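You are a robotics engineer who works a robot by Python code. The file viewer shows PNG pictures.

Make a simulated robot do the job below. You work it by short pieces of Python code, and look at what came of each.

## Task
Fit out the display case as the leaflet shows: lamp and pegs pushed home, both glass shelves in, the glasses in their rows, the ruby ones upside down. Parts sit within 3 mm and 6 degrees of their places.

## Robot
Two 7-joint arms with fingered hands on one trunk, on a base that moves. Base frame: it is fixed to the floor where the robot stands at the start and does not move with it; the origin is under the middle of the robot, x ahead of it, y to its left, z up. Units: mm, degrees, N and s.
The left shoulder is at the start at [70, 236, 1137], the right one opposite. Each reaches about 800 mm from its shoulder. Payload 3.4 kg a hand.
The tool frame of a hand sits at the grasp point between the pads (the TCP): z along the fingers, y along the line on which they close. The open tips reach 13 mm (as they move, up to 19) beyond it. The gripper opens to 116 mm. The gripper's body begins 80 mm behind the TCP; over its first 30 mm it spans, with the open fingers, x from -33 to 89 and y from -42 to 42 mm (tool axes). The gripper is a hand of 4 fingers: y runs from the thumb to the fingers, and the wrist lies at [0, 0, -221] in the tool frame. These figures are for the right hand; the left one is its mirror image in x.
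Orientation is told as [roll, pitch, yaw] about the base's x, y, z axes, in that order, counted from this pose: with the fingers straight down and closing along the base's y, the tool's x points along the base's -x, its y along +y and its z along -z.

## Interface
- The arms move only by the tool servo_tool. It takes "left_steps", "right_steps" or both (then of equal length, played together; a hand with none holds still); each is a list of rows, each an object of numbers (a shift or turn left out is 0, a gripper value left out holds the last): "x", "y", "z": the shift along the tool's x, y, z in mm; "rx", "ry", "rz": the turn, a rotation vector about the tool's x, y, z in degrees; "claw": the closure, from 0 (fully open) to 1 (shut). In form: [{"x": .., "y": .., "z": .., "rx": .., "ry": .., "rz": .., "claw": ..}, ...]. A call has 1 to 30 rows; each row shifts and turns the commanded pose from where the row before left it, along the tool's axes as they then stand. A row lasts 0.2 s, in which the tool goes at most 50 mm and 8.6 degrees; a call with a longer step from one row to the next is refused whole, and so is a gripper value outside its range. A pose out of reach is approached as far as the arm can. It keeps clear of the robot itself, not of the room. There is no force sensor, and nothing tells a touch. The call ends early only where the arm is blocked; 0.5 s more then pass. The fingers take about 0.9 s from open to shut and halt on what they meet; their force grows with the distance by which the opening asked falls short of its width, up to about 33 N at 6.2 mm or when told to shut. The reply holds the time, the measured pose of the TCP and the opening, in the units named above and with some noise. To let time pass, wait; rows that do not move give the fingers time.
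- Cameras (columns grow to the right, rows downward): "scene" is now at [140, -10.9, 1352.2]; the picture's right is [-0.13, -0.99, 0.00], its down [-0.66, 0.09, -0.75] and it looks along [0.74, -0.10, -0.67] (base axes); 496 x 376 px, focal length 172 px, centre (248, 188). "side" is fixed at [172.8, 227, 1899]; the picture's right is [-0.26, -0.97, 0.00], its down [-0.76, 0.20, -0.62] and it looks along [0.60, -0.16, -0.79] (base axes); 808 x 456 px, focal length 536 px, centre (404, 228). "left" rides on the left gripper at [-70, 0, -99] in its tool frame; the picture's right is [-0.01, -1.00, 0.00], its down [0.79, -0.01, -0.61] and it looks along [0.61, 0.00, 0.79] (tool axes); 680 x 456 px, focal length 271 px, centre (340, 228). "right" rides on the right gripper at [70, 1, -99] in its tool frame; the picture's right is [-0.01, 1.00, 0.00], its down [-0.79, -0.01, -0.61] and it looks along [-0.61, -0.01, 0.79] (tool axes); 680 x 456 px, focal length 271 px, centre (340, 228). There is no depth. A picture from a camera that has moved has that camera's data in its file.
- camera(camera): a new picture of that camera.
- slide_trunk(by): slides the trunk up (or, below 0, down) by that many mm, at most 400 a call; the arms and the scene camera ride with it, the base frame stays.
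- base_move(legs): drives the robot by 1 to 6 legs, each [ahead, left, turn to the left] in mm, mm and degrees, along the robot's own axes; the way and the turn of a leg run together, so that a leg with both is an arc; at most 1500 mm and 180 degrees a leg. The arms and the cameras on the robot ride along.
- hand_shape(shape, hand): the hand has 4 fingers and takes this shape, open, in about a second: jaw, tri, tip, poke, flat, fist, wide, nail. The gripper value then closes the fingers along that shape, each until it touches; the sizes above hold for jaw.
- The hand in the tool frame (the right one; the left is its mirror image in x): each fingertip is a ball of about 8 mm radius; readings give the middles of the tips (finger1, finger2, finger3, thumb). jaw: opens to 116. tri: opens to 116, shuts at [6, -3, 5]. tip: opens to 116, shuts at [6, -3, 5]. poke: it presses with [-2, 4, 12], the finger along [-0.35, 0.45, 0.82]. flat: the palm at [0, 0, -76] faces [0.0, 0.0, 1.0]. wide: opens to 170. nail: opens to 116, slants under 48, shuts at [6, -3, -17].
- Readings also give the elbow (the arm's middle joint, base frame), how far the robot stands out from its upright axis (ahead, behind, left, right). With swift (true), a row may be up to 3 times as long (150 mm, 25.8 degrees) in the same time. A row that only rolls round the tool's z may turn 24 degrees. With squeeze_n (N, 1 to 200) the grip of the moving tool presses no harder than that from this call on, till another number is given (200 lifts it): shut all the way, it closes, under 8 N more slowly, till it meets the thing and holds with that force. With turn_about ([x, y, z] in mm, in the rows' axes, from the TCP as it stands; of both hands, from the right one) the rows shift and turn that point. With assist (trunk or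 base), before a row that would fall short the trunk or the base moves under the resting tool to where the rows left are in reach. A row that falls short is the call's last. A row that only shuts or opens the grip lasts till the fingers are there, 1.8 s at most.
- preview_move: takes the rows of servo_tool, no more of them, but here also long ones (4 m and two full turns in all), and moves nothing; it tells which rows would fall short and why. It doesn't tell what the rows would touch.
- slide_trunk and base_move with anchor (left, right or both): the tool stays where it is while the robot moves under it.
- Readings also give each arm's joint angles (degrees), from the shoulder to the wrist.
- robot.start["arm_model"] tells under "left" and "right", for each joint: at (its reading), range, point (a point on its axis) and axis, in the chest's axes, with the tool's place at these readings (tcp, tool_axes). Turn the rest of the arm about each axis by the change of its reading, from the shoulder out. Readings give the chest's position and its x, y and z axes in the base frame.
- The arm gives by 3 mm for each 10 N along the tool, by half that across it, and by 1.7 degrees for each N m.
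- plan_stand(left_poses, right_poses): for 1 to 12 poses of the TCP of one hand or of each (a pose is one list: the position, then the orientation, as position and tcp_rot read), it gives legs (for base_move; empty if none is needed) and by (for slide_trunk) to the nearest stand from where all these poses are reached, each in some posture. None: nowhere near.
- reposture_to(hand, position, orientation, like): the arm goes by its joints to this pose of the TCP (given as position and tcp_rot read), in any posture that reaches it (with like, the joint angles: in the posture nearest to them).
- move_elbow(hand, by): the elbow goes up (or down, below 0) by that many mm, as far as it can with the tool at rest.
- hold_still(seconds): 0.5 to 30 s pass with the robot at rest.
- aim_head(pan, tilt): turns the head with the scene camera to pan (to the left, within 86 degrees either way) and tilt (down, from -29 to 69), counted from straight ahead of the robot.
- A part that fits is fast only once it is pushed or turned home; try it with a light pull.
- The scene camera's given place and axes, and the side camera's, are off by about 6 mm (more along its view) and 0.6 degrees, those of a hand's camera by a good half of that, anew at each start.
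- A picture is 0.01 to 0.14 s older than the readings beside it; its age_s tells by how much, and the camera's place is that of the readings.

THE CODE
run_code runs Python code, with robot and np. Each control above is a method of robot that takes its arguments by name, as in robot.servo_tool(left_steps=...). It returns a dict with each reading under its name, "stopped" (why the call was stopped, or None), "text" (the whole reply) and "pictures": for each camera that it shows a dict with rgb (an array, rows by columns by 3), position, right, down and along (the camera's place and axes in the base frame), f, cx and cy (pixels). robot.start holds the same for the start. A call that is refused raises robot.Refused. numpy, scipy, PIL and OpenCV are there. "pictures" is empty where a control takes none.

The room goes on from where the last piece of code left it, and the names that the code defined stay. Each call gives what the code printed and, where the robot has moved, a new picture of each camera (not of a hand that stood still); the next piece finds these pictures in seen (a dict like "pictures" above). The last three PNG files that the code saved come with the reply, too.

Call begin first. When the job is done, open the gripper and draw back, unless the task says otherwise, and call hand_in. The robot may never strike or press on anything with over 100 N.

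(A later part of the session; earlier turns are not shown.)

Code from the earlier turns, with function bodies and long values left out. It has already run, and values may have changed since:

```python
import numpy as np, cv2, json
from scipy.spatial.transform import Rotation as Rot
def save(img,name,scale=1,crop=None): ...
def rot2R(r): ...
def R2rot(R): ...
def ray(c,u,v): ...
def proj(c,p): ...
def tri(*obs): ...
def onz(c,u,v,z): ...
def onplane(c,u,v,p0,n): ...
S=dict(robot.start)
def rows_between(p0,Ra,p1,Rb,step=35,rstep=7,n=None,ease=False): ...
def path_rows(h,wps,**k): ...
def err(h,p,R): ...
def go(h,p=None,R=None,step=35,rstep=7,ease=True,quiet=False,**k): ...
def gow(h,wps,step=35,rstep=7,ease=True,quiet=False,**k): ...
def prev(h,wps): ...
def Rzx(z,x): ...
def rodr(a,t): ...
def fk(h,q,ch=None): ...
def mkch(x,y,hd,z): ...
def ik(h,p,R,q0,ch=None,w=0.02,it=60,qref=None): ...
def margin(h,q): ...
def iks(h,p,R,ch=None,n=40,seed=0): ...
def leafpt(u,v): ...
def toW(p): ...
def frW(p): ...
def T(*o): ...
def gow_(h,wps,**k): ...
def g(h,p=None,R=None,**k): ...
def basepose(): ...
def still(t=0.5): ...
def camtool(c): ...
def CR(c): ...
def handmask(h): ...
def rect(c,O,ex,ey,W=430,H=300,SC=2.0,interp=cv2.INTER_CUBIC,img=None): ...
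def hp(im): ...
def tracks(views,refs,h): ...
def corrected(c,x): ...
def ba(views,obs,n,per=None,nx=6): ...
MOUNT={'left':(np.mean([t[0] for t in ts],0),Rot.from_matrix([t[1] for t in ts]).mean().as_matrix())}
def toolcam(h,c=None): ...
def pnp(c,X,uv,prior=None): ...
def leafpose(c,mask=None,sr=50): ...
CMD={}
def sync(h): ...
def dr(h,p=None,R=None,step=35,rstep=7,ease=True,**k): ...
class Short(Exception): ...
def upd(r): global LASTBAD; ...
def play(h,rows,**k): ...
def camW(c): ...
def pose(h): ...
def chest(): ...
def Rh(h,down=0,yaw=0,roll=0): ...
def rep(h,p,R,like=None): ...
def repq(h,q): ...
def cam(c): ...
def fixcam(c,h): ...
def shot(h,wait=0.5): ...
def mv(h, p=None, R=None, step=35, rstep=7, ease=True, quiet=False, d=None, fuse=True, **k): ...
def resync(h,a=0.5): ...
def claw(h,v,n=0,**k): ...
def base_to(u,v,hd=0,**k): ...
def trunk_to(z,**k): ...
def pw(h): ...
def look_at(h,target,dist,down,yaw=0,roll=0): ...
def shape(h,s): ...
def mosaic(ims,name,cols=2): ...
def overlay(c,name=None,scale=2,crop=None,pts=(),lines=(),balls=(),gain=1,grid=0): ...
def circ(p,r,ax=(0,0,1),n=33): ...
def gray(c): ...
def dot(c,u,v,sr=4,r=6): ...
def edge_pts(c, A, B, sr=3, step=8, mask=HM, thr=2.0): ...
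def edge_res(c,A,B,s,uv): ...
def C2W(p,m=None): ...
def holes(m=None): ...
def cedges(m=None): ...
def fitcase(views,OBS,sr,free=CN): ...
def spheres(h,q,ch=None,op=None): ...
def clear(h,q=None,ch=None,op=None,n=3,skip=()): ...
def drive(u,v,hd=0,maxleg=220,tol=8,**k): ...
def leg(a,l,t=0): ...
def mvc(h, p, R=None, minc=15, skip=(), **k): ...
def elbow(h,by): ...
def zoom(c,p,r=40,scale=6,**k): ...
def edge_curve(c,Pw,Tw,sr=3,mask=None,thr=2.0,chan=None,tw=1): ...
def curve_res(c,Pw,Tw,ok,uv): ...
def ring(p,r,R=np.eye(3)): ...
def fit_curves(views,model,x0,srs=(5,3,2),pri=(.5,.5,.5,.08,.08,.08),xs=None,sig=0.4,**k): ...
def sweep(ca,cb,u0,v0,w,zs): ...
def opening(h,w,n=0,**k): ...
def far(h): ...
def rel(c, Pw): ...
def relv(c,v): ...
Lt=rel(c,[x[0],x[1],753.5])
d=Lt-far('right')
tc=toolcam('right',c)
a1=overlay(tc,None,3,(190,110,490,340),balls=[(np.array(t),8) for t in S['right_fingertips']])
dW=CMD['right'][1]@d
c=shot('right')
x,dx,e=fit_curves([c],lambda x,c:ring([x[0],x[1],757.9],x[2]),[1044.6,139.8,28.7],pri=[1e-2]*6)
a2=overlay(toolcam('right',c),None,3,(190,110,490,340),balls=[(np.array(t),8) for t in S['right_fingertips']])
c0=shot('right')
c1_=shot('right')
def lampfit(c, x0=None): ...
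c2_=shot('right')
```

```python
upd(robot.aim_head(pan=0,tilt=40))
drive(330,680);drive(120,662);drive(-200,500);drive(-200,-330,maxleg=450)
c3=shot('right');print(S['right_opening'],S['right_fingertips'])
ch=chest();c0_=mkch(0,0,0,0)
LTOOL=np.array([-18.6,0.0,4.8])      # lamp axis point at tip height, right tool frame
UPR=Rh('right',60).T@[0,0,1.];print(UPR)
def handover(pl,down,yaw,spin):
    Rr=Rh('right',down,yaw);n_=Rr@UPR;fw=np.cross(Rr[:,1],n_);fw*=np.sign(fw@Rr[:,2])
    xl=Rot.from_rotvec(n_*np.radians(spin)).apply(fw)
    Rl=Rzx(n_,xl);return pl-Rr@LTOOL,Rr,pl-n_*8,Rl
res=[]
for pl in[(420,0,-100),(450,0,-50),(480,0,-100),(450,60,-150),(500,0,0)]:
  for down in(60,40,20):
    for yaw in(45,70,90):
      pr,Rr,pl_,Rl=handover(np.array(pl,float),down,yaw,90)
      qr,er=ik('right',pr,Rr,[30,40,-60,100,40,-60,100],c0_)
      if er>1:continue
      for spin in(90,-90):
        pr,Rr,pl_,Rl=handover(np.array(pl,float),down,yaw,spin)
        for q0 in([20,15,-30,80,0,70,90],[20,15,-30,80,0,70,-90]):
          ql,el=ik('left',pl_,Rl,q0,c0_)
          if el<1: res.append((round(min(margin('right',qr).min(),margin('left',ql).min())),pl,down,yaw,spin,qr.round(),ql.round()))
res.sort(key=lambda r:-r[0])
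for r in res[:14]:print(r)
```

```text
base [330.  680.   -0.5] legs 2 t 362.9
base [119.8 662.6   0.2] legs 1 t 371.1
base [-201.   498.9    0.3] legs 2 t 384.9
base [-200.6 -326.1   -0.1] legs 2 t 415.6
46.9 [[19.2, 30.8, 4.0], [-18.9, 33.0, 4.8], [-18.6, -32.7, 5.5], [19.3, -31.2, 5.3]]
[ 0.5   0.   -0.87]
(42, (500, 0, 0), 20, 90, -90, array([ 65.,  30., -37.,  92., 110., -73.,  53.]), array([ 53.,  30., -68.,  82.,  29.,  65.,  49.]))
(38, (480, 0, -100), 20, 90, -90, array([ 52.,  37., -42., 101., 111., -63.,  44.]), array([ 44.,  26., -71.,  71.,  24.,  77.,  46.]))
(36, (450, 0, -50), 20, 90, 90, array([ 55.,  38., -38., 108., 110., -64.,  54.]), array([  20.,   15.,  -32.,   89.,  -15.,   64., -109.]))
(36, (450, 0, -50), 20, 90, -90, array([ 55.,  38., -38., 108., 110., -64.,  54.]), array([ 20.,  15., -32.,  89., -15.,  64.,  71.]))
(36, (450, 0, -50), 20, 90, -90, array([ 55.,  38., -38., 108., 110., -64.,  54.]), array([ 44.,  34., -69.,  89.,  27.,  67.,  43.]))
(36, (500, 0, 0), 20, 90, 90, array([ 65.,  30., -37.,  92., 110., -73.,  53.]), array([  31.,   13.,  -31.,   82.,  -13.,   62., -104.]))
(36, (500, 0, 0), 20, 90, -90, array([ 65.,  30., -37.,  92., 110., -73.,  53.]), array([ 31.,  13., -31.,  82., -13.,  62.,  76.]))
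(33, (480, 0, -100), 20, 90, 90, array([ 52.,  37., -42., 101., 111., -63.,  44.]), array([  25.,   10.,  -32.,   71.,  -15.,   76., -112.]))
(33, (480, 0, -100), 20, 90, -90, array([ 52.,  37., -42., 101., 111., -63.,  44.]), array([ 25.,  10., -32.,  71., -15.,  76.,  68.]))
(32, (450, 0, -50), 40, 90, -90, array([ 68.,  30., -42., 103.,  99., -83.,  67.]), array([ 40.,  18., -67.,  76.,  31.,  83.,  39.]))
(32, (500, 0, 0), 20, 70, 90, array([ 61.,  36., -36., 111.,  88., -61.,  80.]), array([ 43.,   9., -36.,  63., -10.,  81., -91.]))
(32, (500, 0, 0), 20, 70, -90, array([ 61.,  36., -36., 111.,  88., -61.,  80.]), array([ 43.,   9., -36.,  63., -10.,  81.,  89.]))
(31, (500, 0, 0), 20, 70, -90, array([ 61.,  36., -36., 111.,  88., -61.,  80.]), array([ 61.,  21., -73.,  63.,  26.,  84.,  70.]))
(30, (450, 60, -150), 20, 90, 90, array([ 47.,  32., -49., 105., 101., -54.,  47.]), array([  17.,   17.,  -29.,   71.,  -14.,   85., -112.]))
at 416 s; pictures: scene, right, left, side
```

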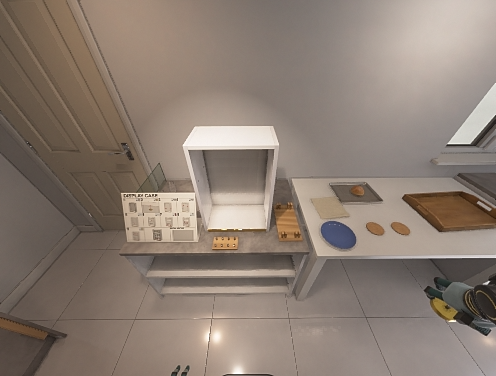

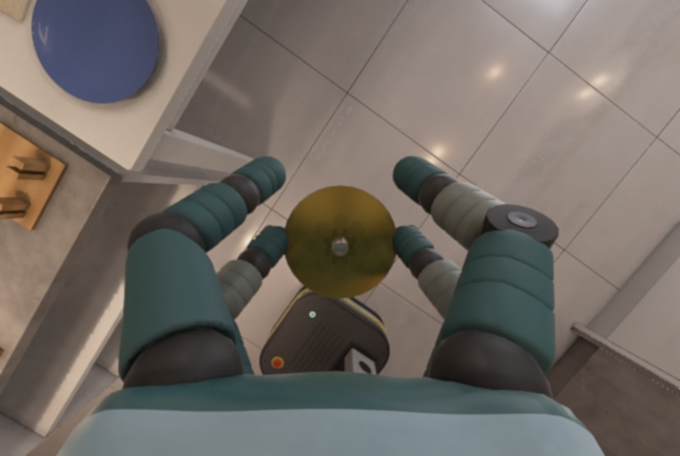

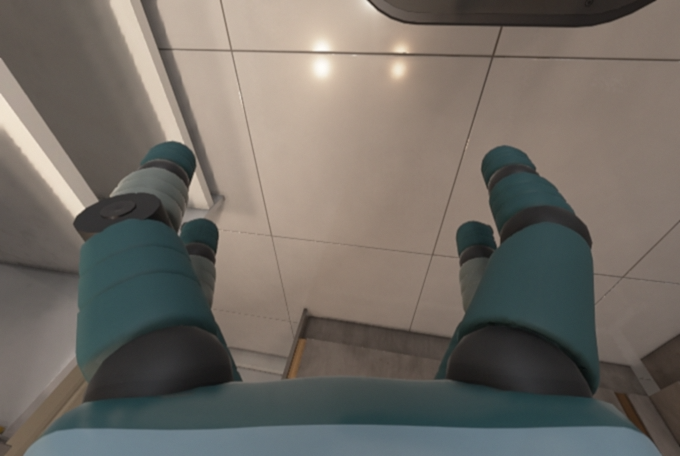

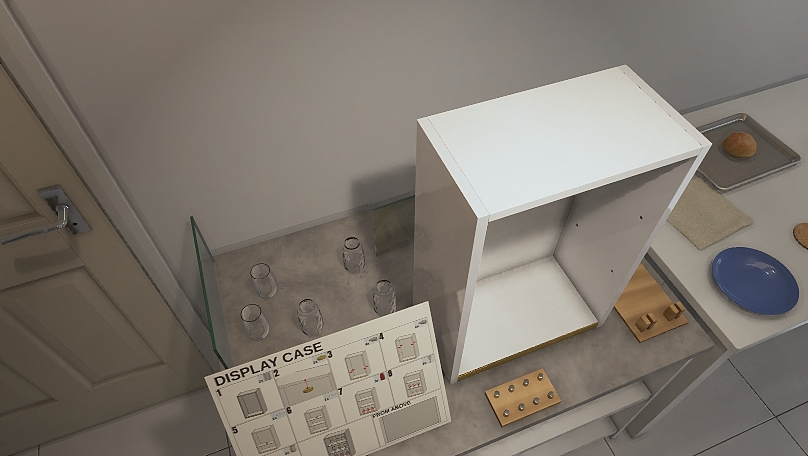

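```python
ch=chest()
mvc('right',ch[0]+[450,-330,-200],Rh('right',55,0),step=30,rstep=6)
PLH=ch[0]+[470,0,-50]
pr,Rr,pl_,Rl=handover(PLH,30,85,-90)
mvc('right',ch[0]+[470,-150,-100],Rh('right',40,45),step=30,rstep=6)
mvc('right',pr,Rr,step=30,rstep=6)
repq('left',[0,15,-10,70,0,20,70])
ql,el=ik('left',pl_-Rl[:,2]*90,Rl,[20,15,-32,89,-15,64,71]);print(ql,el)
repq('left',ql)
cl=shot('left');cr=shot('right');print(S['right_fingertips'])
```

```text
right -> [ 250.87 -658.17 1230.4 ] err [-1.1  1.1  0.5] [-0.08 -0.1   0.14] q [-11  67  14 136  54 -80 127] open 46.9
   clear [(362, 'tip', 'caseR'), (369, 'tip', 'caseT'), (466, 'tip', 'table2')] elbow [-121. -816. 1331.]
right -> [ 270.87 -478.17 1330.4 ] err [0.9 3.  0.4] [-0.07  0.07  0.1 ] q [ 33  57 -17 133  74 -73  98] open 46.9
   clear [(288, 'tip', 'caseR'), (288, 'tip', 'caseT'), (489, 'tip', 'caseL')] elbow [ -24. -786. 1311.]
right -> [ 271.32 -323.04 1398.91] err [-0.9  2.7  2. ] [-0.12 -0.19 -0.05] q [ 56  27 -32 106  92 -80  67] open 46.9
   clear [(289, 'finger', 'caseT'), (299, 'finger', 'caseR'), (378, 'tip', 'caseL')] elbow [  89. -676. 1311.]
left at [ 389.14  -75.64 1016.2 ] err [-0.1  0.1  0. ] [ 0.12  0.11 -0.15] q [-0.6, 14.9, -9.6, 71.1, -1.0, 19.6, 70.6]
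[ 25.32   7.89 -30.97  58.68  -9.1   92.09  69.42] 0.004398759598212375
left at [ 274.83 -280.31 1294.8 ] err [-0.3 -1.  -0.7] [ 0.22  0.18 -0.1 ] q [24.3, 7.8, -30.1, 60.1, -10.2, 91.5, 70.0]
[[19.2, 30.8, 4.0], [-18.9, 33.0, 4.8], [-18.6, -32.7, 5.5], [19.3, -31.2, 5.3]]
at 430 s; pictures: scene, right, left, side
```

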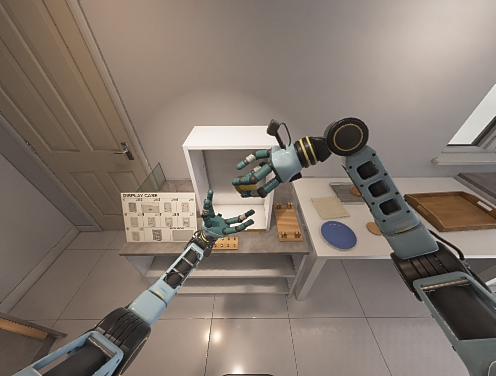

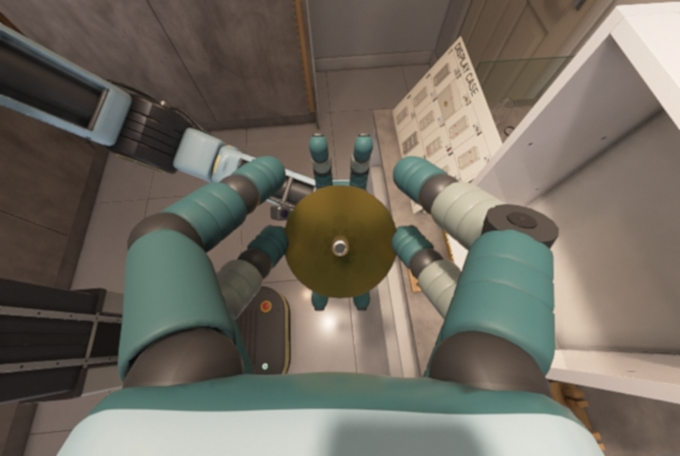

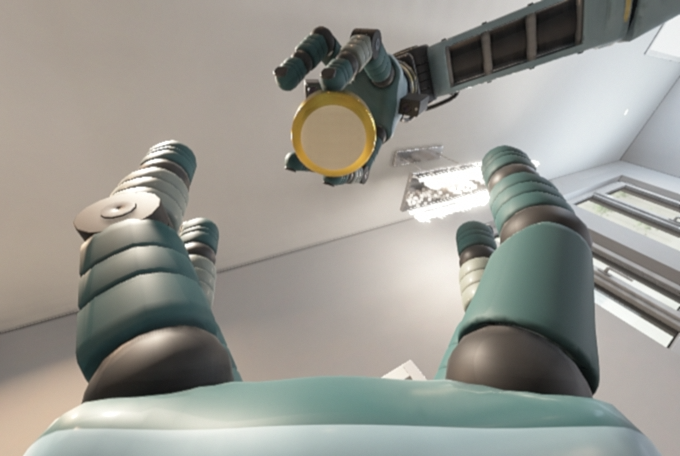

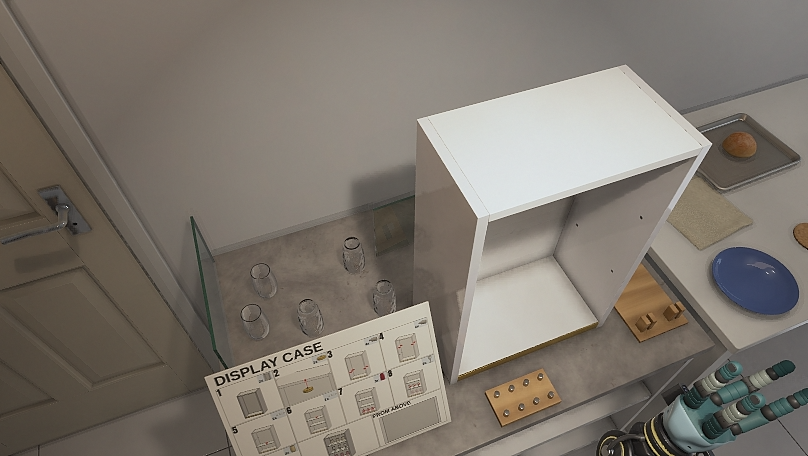

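```python
opening('left',78)
mv('left',pl_-Rl[:,2]*30,Rl,step=15)
cl2=shot('left');cr2=shot('right')
def lamp_lines(c,top,n_,th=14,rl=22.5):
    return [circ(top,28.6,n_),circ(top-n_*th,28.6,n_),circ(top-n_*th,rl,n_)]
def toW_tool(c,pt):
    t,R=MOUNT[c['h']];return c['position']+CR(c)@(R.T@(np.array(pt)-t))
def vW_tool(c,v): return CR(c)@(MOUNT[c['h']][1].T@np.array(v))
ims=[]
for a_,b_ in((cl,cr),(cl2,cr2)):
    n_=vW_tool(b_,UPR);top=toW_tool(b_,LTOOL+UPR*4.5);print('top in left tool',rel(a_,top),relv(a_,n_))
    ims.append(zoom(a_,top-n_*7,70,5,lines=lamp_lines(a_,top,n_),grid=10))
mosaic(ims,'a.png')
```

```text
left opening 77.9 [[-18.3, 47.1, 4.8], [19.2, 45.8, 5.3], [19.6, -45.4, 5.2], [-19.6, -46.8, 5.0]]
left -> [ 272.53 -309.24 1347.49] err [-1.3  0.9  0.6] [-0.29  0.13  0.3 ] q [ 24   7 -31  72 -10  80  70] open 78.0
top in left tool [-0.75  6.31 99.97] [-0.    0.01  1.  ]
top in left tool [-0.28  4.03 40.14] [-0.01 -0.    1.  ]
at 435 s; pictures: scene, left, side, a.png
```

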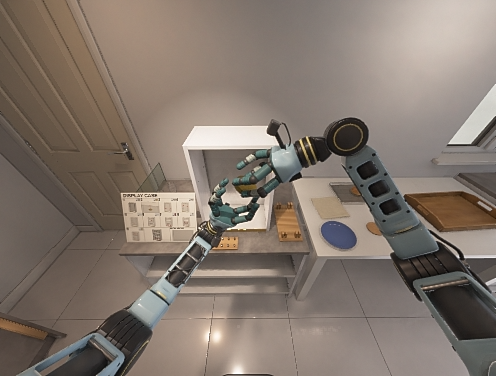

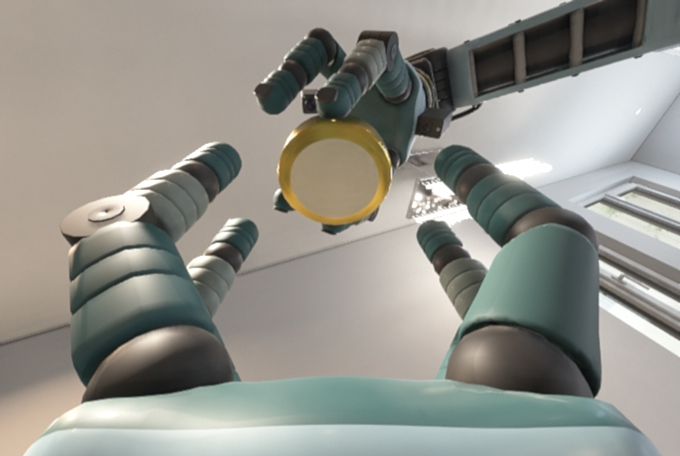

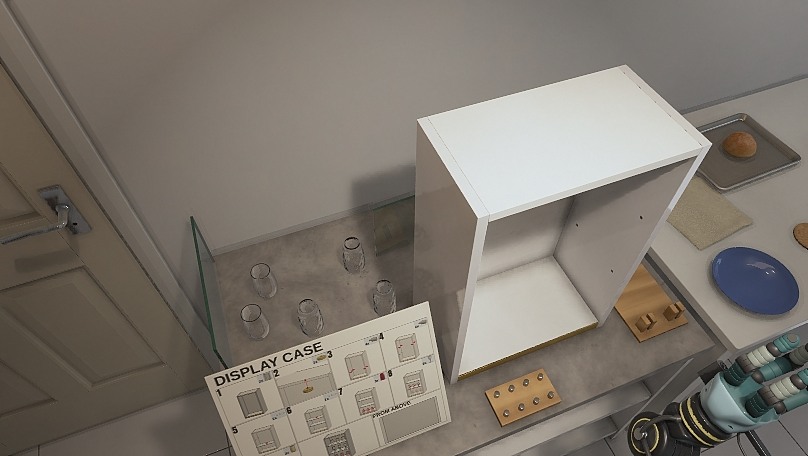

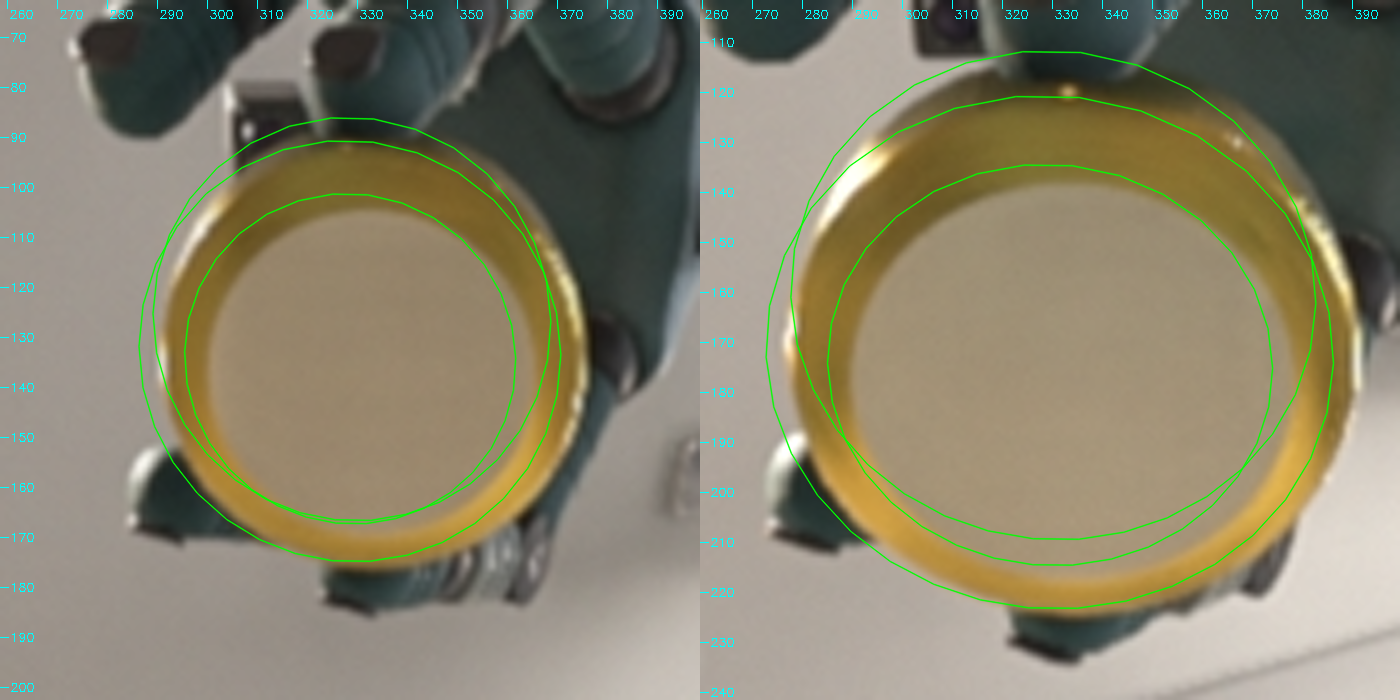

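```python
def cyl_sil(c,p0,p1,r,n=24):
    # outline of a cylinder between the face centres p0 and p1, as points and tangents
    ax=(p1-p0)/np.linalg.norm(p1-p0);w=(p0+p1)/2-c['position'];w=w-ax*(w@ax);D=np.linalg.norm(w);e1=w/D;e2=np.cross(ax,e1)
    a0=np.arccos(np.clip(-r/D,-1,1)) if D>r else np.pi
    near,farr=(p0,p1) if (p0-c['position'])@ax>0 else (p1,p0)
    t1=np.linspace(-a0,a0,n)*0.97;t2=np.pi+np.linspace(-(np.pi-a0),np.pi-a0,n)*0.97
    f=lambda p,t:(p+r*(np.outer(np.cos(t),e1)+np.outer(np.sin(t),e2)),np.outer(-np.sin(t),e1)+np.outer(np.cos(t),e2))
    A,B=f(near,t1),f(farr,t2);return np.vstack([A[0],B[0]]),np.vstack([A[1],B[1]])
Rl_=np.stack([vW_tool(cl2,e_) for e_ in np.eye(3)],1);n_=vW_tool(cr2,UPR);Rn=Rzx(n_,Rl_[:,0])
top=toW_tool(cr2,LTOOL+UPR*4.5)
blue=lambda r,g,b: 200*b/(r+g+b+1)
x,dx,e=fit_curves([cl,cl2],lambda x,c:ring(x[:3],x[3],Rn),np.r_[toW_tool(cl2,[0.5,1.3,26]),22.3],chan=blue,thr=0.8);print(rel(corrected(cl2,dx[1]),x[:3]),x[3],e,dx)
cc=corrected(cl2,dx[1])
y,dy,e=fit_curves([cc],lambda y,c:cyl_sil(c,x[:3]+n_*y[0],x[:3]+n_*y[1],y[2]),[1,14,28.6],pri=[1e-2]*6,srs=(4,2));print(y,e)
overlay(cc,'a.png',6,(260,100,410,240),lines=[circ(x[:3],x[3],n_),circ(x[:3]+n_*y[0],y[2],n_),circ(x[:3]+n_*y[1],y[2],n_)]);
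```

```text
[ 0.49  1.79 24.01] 22.367350769776717 0.10483876157249057 [[-0.23 -0.12 -0.09  0.01 -0.01 -0.  ]
 [ 0.24  0.11  0.08 -0.    0.01  0.  ]]
[ 1.81 18.52 28.46] 0.24862320398415597
at 435 s; pictures: a.png
```

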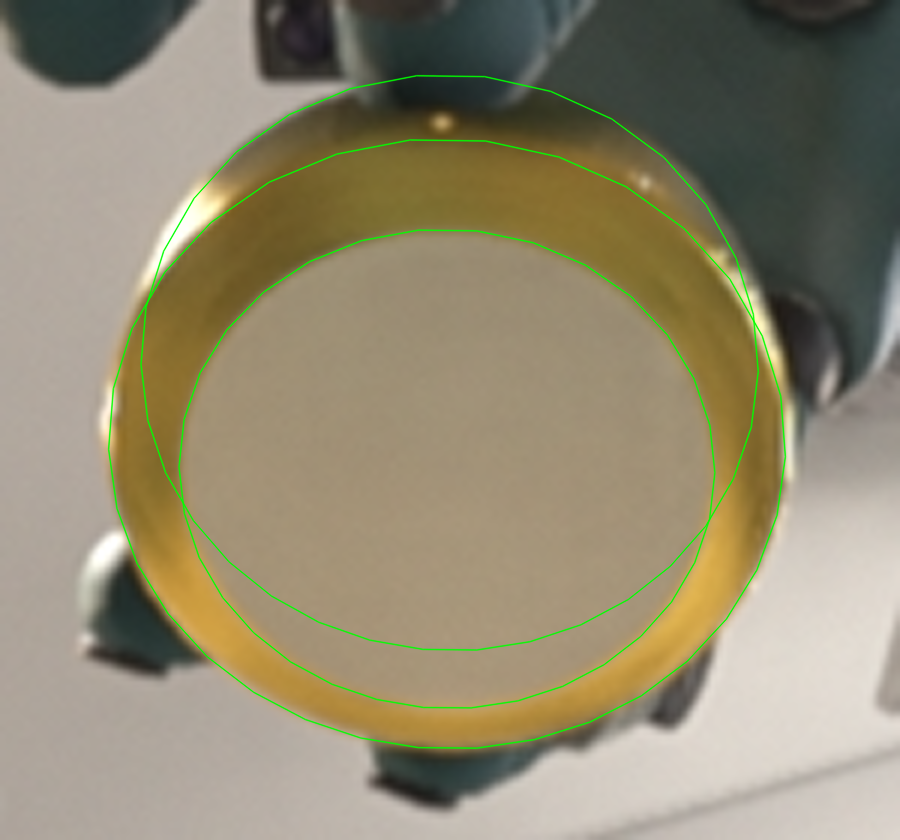

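```python
def mvt(h,d,**k): return mv(h,d=CMD[h][1]@np.array(d,float),**k)
def lens(c,x0,n_=(0,0,1),free_n=False,srs=(5,3,2)):
    tc=toolcam(c['h'],c)
    def model(x,c_):
        R=Rzx(np.array(n_,float)+([x[3],x[4],0] if free_n else 0),[1,0,0]);return ring(x[:3],22.37,R)
    x,dx,e=fit_curves([tc],model,list(x0)+([0,0] if free_n else []),pri=[1e-3]*6,chan=blue,thr=0.8,srs=srs);return x,e
mvt('left',[0.5,1.8,12],step=6)
c=shot('left');x,e=lens(c,[0,0,12]);print(x,e)
mvt('left',[x[0],x[1],x[2]+0.5],step=4)
c=shot('left');x,e=lens(c,[0,0,-0.5]);print(x,e,lens(c,x,free_n=True))
cr3=shot('right')
mosaic([overlay(toolcam('left',c),None,3,(190,110,490,340),lines=[circ(x,22.37)]),overlay(cr3,None,3,(190,110,490,340))],'a.png')
```

```text
left -> [ 272.64 -313.71 1358.78] err [0.8 1.1 0.8] [-0.49  0.14  0.2 ] q [ 24   7 -31  74 -10  78  71] open 78.0
[-0.3  -0.18 12.36] 0.11637240436136183
left -> [ 271.77 -320.24 1369.83] err [-0.1  0.9  0.9] [-0.3   0.03  0.3 ] q [ 24   7 -31  76 -10  76  71] open 78.0
[ 0.81 -0.96 -1.04] 0.10951484154288012 (array([ 0.76, -0.93, -1.13, -0.  , -0.01]), 0.08898078792585508)
at 439 s; pictures: scene, left, side, a.png
```

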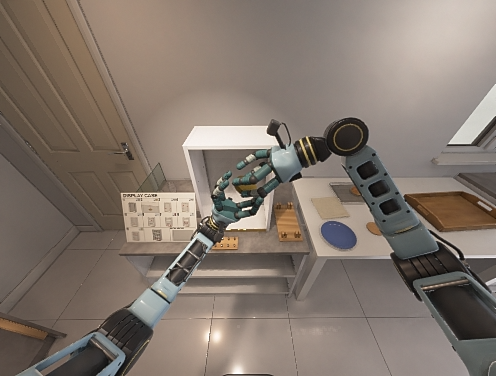

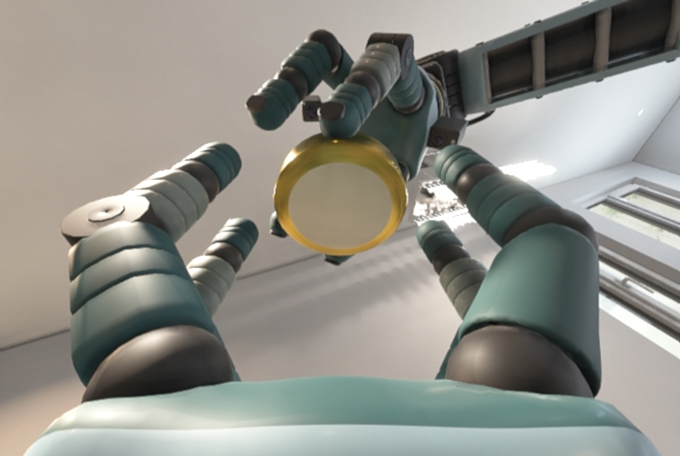

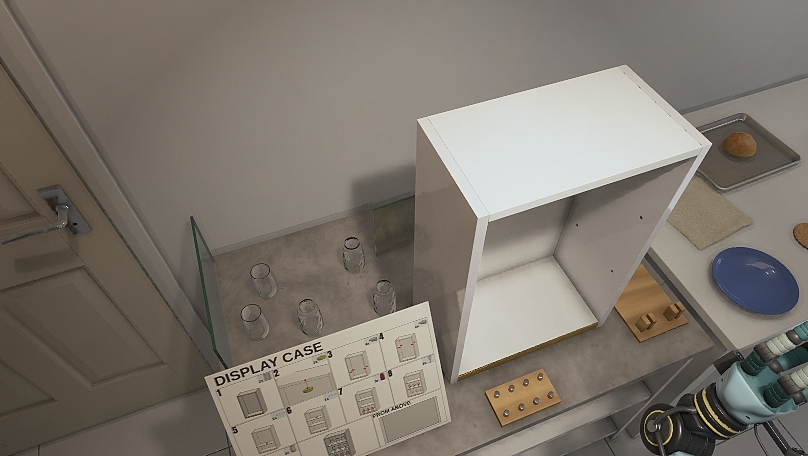

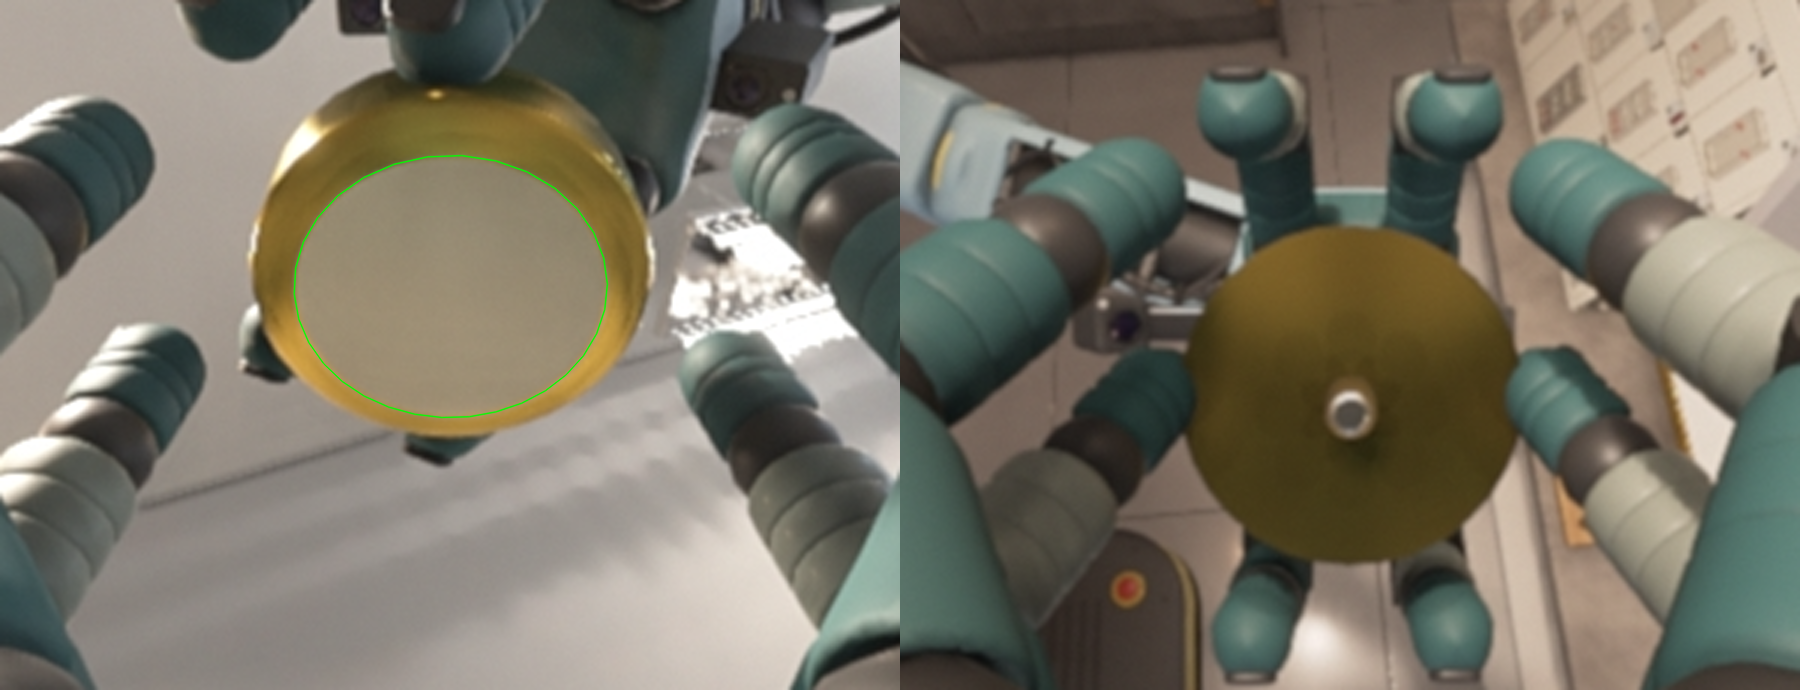

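```python
mvt('left',[0.6,-0.7,1.5],ease=False)
opening('left',56);opening('left',34,squeeze_n=25);still(1.0);print(S['left_fingertips'])
c=shot('left');x,e=lens(c,[0,0,-2.5],free_n=True);print(x,e)
cr4=shot('right')
mosaic([overlay(toolcam('left',c),None,3,(190,110,490,340)),overlay(cr4,None,3,(190,110,490,340))],'a.png')
```

```text
left -> [ 272.24 -321.65 1370.78] err [-1.2  1.1  0.1] [-0.3   0.03  0.3 ] q [ 24   7 -31  76 -10  76  71] open 78.0
left opening 56.5 [[-18.7, 35.8, 2.9], [18.8, 36.0, 5.3], [18.9, -35.9, 4.4], [-19.2, -37.0, 4.6]]
left opening 40.6 [[-18.3, 27.6, 3.9], [19.3, 26.0, 3.5], [18.6, -25.8, 4.0], [-19.2, -28.2, 3.8]]
[[-18.3, 27.6, 3.9], [19.3, 26.0, 3.5], [18.6, -25.8, 4.0], [-19.2, -28.2, 3.8]]
[-0.55  0.04 -2.77 -0.01 -0.02] 0.07638132973180488
at 444 s; pictures: scene, left, side, a.png
```

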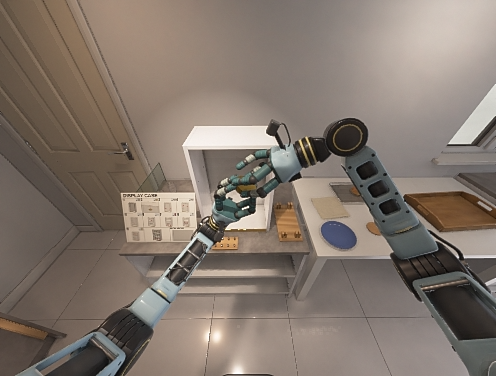

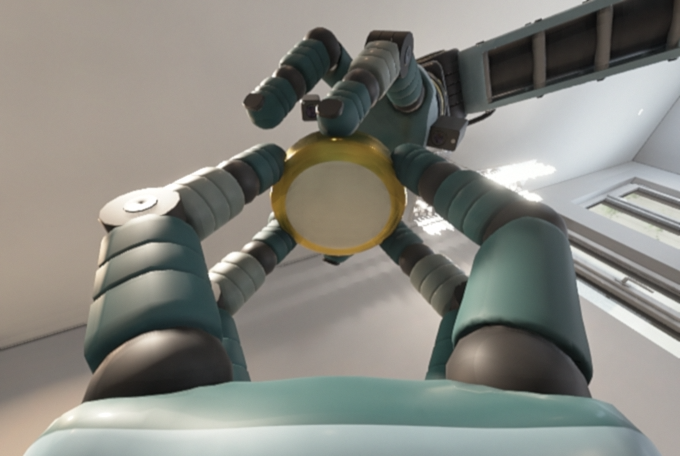

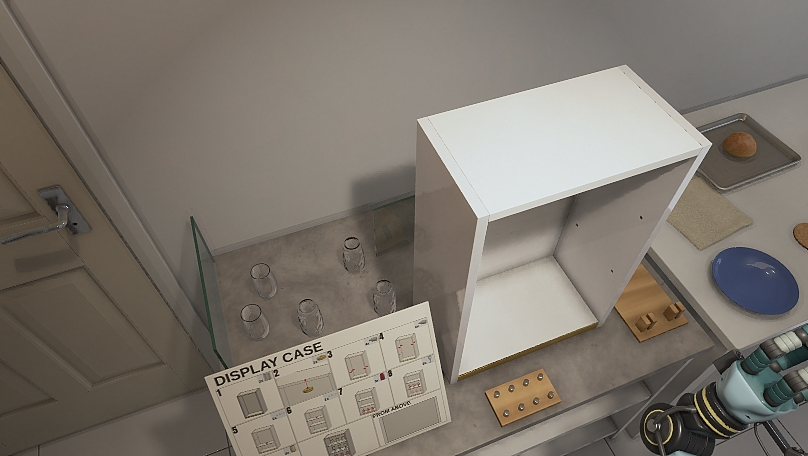

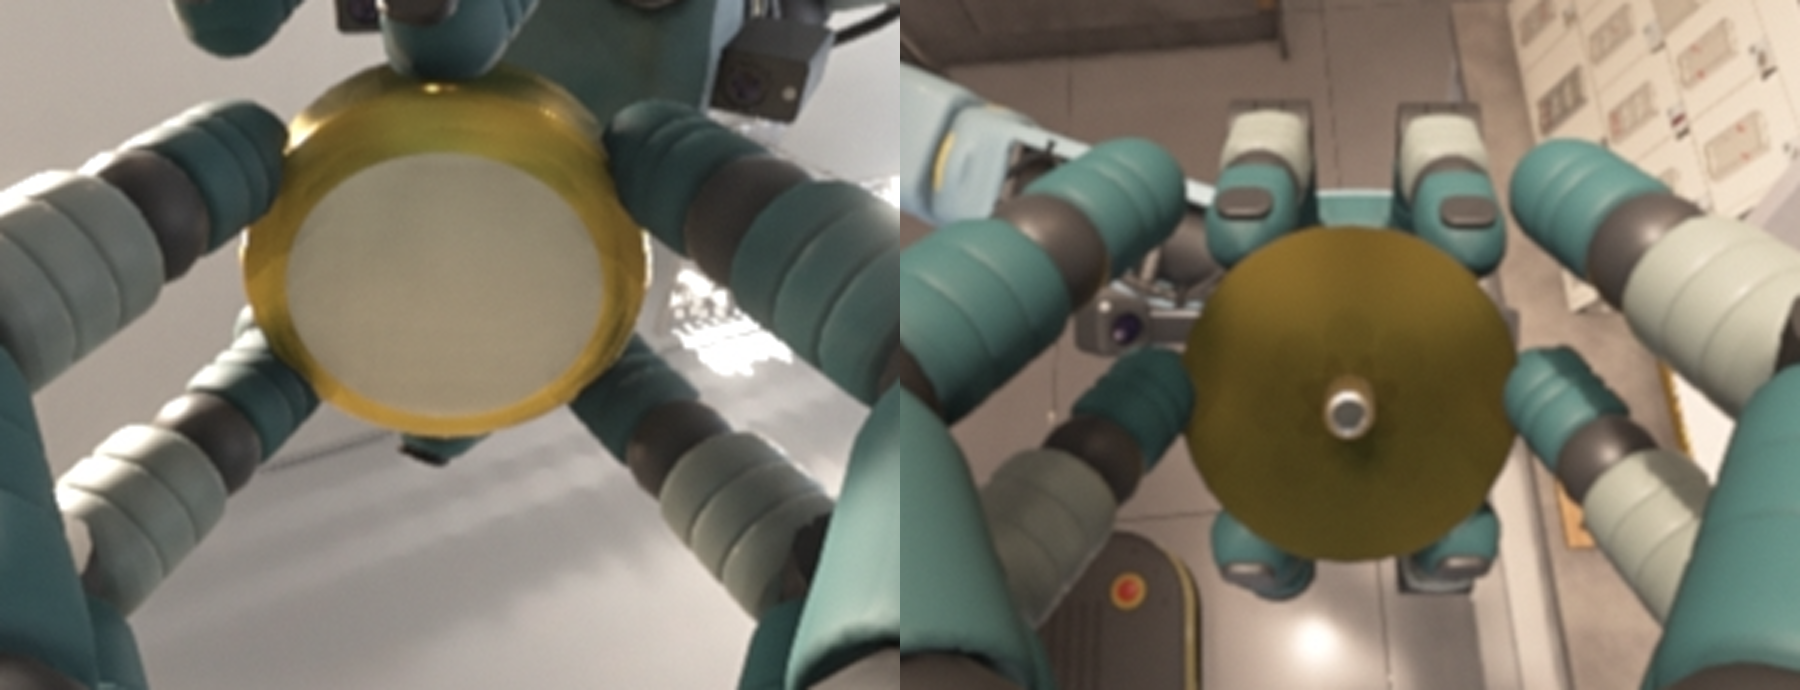

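```python
opening('right',84)
c=shot('left');print(lens(c,[0,0,-2.5],free_n=True),S['left_fingertips'])
mv('right',d=CMD['right'][1]@UPR*50,step=12)
mv('right',d=[-20,-170,-20],step=30)
opening('right',116)
c=shot('left');x,e=lens(c,[0,0,-2.5],free_n=True);print(x*[1,1,1,57.3,57.3],e,S['left_fingertips'])
H=holes()['LAMP'];print(H)
for bu,bv,zc in[(100,-400,1050),(130,-420,1000),(100,-450,1100)]:
    c_=mkch(bu,bv,0,zc);R=Rh('left',-90)
    q,e=ik('left',H-[0,0,12],R,[40,10,-20,60,-10,70,80],c_);print(q.round(),round(e,1),clear('left',q,c_,op=40,skip=('caseT',)))
```

```text
right opening 84.0 [[18.9, 50.1, 5.4], [-19.1, 49.3, 5.0], [-19.0, -48.1, 5.2], [18.8, -49.5, 5.7]]
(array([-0.53,  0.06, -2.8 , -0.01, -0.02]), 0.05427295396898788) [[-18.3, 27.6, 3.9], [19.3, 26.0, 3.5], [18.6, -25.8, 4.0], [-19.2, -28.2, 3.8]]
right -> [ 269.14 -347.95 1442.21] err [-0.3  1.4  0.3] [-0.12 -0.19 -0.15] q [ 61  29 -28 105  97 -84  69] open 84.0
right -> [ 249.14 -517.95 1422.21] err [0.5 1.3 1.1] [-0.12 -0.19 -0.15] q [ 45  48  -6 104 114 -96  53] open 84.1
right opening 116.1 [[19.3, 65.9, 5.1], [-18.6, 65.8, 4.6], [-19.1, -66.2, 5.9], [19.2, -65.6, 5.2]]
[-0.52 -0.1  -2.87 -0.47 -1.12] 0.06435543785771214 [[-18.3, 27.6, 3.9], [19.3, 26.0, 3.5], [18.6, -25.8, 4.0], [-19.2, -28.2, 3.8]]
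[ 688.8  -259.54 1310.33]
[61. -8. -7. 59.  3. 59. 78.] 0.0 [(53, 'wrist', 'caseK'), (111, 'fore', 'caseL'), (112, 'elbow', 'block')]
[61. -6. -6. 71.  3. 48. 79.] 0.0 [(53, 'wrist', 'caseK'), (54, 'elbow', 'block'), (81, 'elbow', 'table')]
[55. -1. -7. 62.  6. 63. 82.] 0.0 [(53, 'wrist', 'caseK'), (119, 'wrist', 'caseL'), (119, 'wrist', 'caseR')]
at 454 s; pictures: scene, right, side
```

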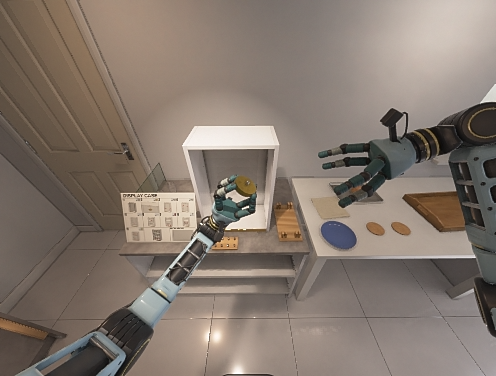

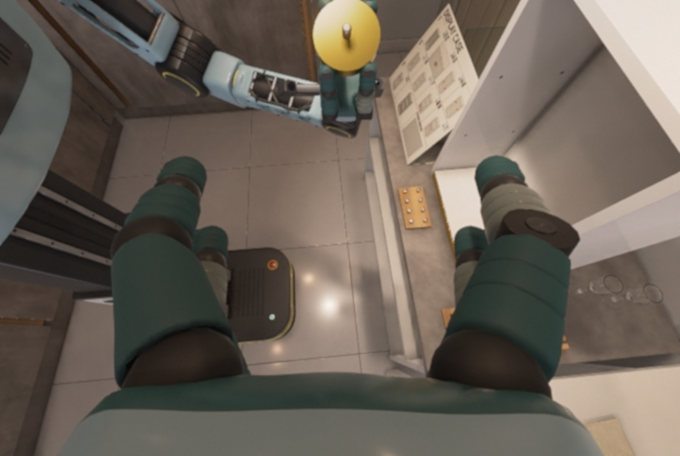

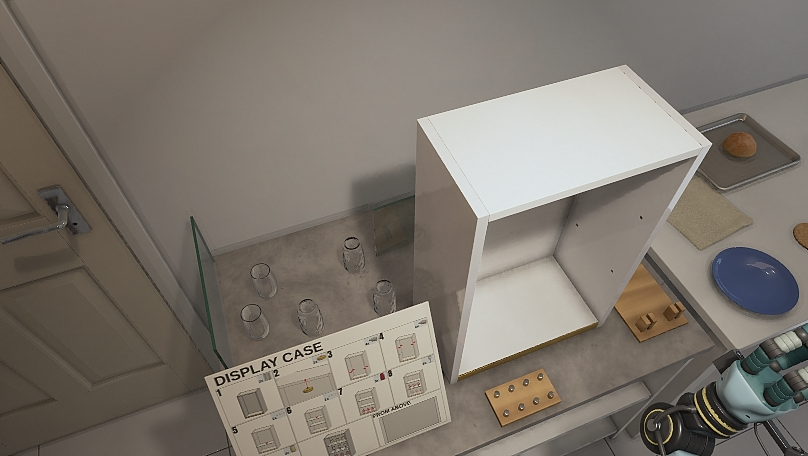

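```python
trunk_to(1080)
B=np.array([130,-350,0]);b=basepose();off=np.array([b[0]-B[0],b[1]-B[1],0])
opening('right',70)
pRo=np.array([560,-372,1194.]);RRo=Rh('right',0,40)
q,e=ik('right',pRo+off+[-20,-60,0],RRo,[40,10,-20,120,10,-70,90]);print(q,e);repq('right',q)
mv('left',np.array([500,-240,1190.])+off,Rh('left',-90),step=25,rstep=5)
print(S['left_fingertips'])
drive(*B[:2]);print(pw('left'),pw('right'),clear('left'),clear('right'))
upd(robot.aim_head(pan=8,tilt=5))
```

```text
chest [-195.99 -328.02 1077.5 ]
right opening 69.7 [[18.6, 41.8, 5.2], [-19.0, 42.9, 5.1], [-19.2, -42.1, 5.2], [19.1, -42.4, 5.4]]
[ 48.69   8.69  -3.48 143.    47.86 -95.55 104.32] 25.44994815676802
right at [ 224.07 -407.89 1204.7 ] err [-0.4 -0.3 -0.5] [ 0.04  0.06 -0.06] q [93.8, 74.3, -55.8, 143.0, 67.0, -39.8, 140.5]
left -> [ 169.4 -216.1 1190. ] err [-1.   1.3 -0.2] [-0.1 -0.2 -0.4] q [  7  -1 -23 120   3  53  65] open 40.5
[[-19.2, 26.8, 4.3], [19.3, 26.0, 3.5], [18.6, -25.8, 4.0], [-19.4, -28.3, 4.2]]
base [ 130.6 -350.6   -0.4] legs 2 t 471.7
[ 497.61 -239.27 1190.1 ] [ 553.01 -432.38 1205.3 ] [(102, 'fore', 'block'), (112, 'fore', 'table'), (128, 'wrist', 'caseL')] [(4, 'tip', 'caseR'), (78, 'tip', 'caseT'), (210, 'tip', 'caseK')]
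at 473 s; pictures: scene, right, left, side
```

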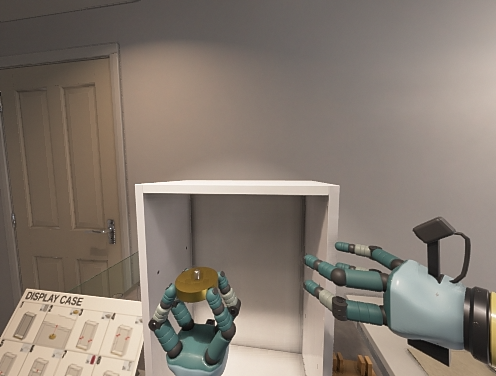

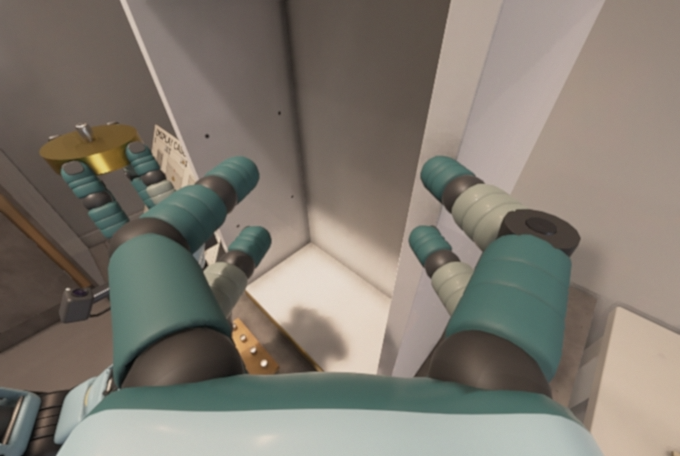

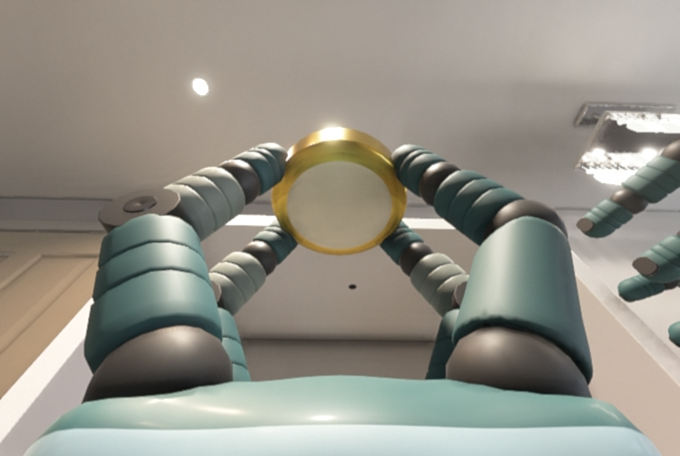

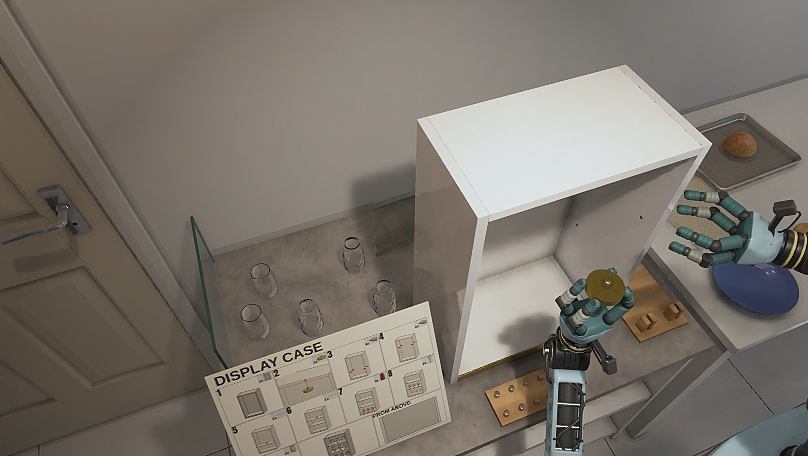

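```python
def drive(u,v,hd=0,maxleg=220,tol=8,minc=20,skip=(),**k):
    b=basepose();zc=chest()[0][2];worst=(999,)
    if 'anchor' not in k:
        for s in np.linspace(0.05,1,20):
            c_=mkch(b[0]+(u-b[0])*s,b[1]+(v-b[1])*s,b[2]+(hd-b[2])*s,zc)
            for h in('left','right'): worst=min(worst,clear(h,None,c_,n=1,skip=skip)[0]+(h,))
        if worst[0]<minc: raise Short('drive too close %s'%(worst,))
    for it in range(20):
        b=basepose();d=np.array([u-b[0],v-b[1]]);dist=np.linalg.norm(d);dh=hd-b[2]
        if dist<tol and abs(dh)<1.0:break
        n=max(1,np.ceil(dist/maxleg));d=d/n
        if abs(dh)>4: dh=dh/n
        a=np.radians(b[2]+dh/2)
        upd(robot.base_move(legs=[[float(d[0]*np.cos(a)+d[1]*np.sin(a)),float(-d[0]*np.sin(a)+d[1]*np.cos(a)),float(dh)]],**k))
        if LASTBAD:break
    sync('left');sync('right');print('base',basepose(),'legs',it,'t',S['t'],'clear',worst)
    if LASTBAD: raise Short(LASTBAD)
mv('right',d=[-12,45,0],step=12)
upd(robot.aim_head(pan=-30,tilt=18));c=shot('scene')
p,R=pose('right')
L=[[p+R@[x,0,z] for x in(-90,90)] for z in(0,-80,-110,-140,-170,-221)]+[[p+R@[x,0,z] for z in(0,-221)] for x in(-60,-33,0,33,60,89)]
u,v=proj(c,p+R@[0,0,-110]).astype(int)
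mosaic([overlay(c,None,3.5,(u-100,v-90,u+110,v+90)),overlay(c,None,3.5,(u-100,v-90,u+110,v+90),lines=L)],'a.png')
p,R=cr2['tool'];L=[[p+R@[x,0,z] for x in(-90,90)] for z in(0,-80,-110,-140,-170,-221)]+[[p+R@[x,0,z] for z in(0,-221)] for x in(-60,-33,0,33,60,89)]
mosaic([overlay(cl2,None,3,(240,20,500,200)),overlay(cl2,None,3,(240,20,500,200),lines=L)],'b.png')
```

```text
right -> [ 541.01 -387.38 1205.3 ] err [-0.9  0.7 -1.3] [-0.09  0.05 -0.3 ] q [ 95  62 -56 144  56 -50 151] open 69.9
at 477 s; pictures: scene, right, side, a.png, b.png
```

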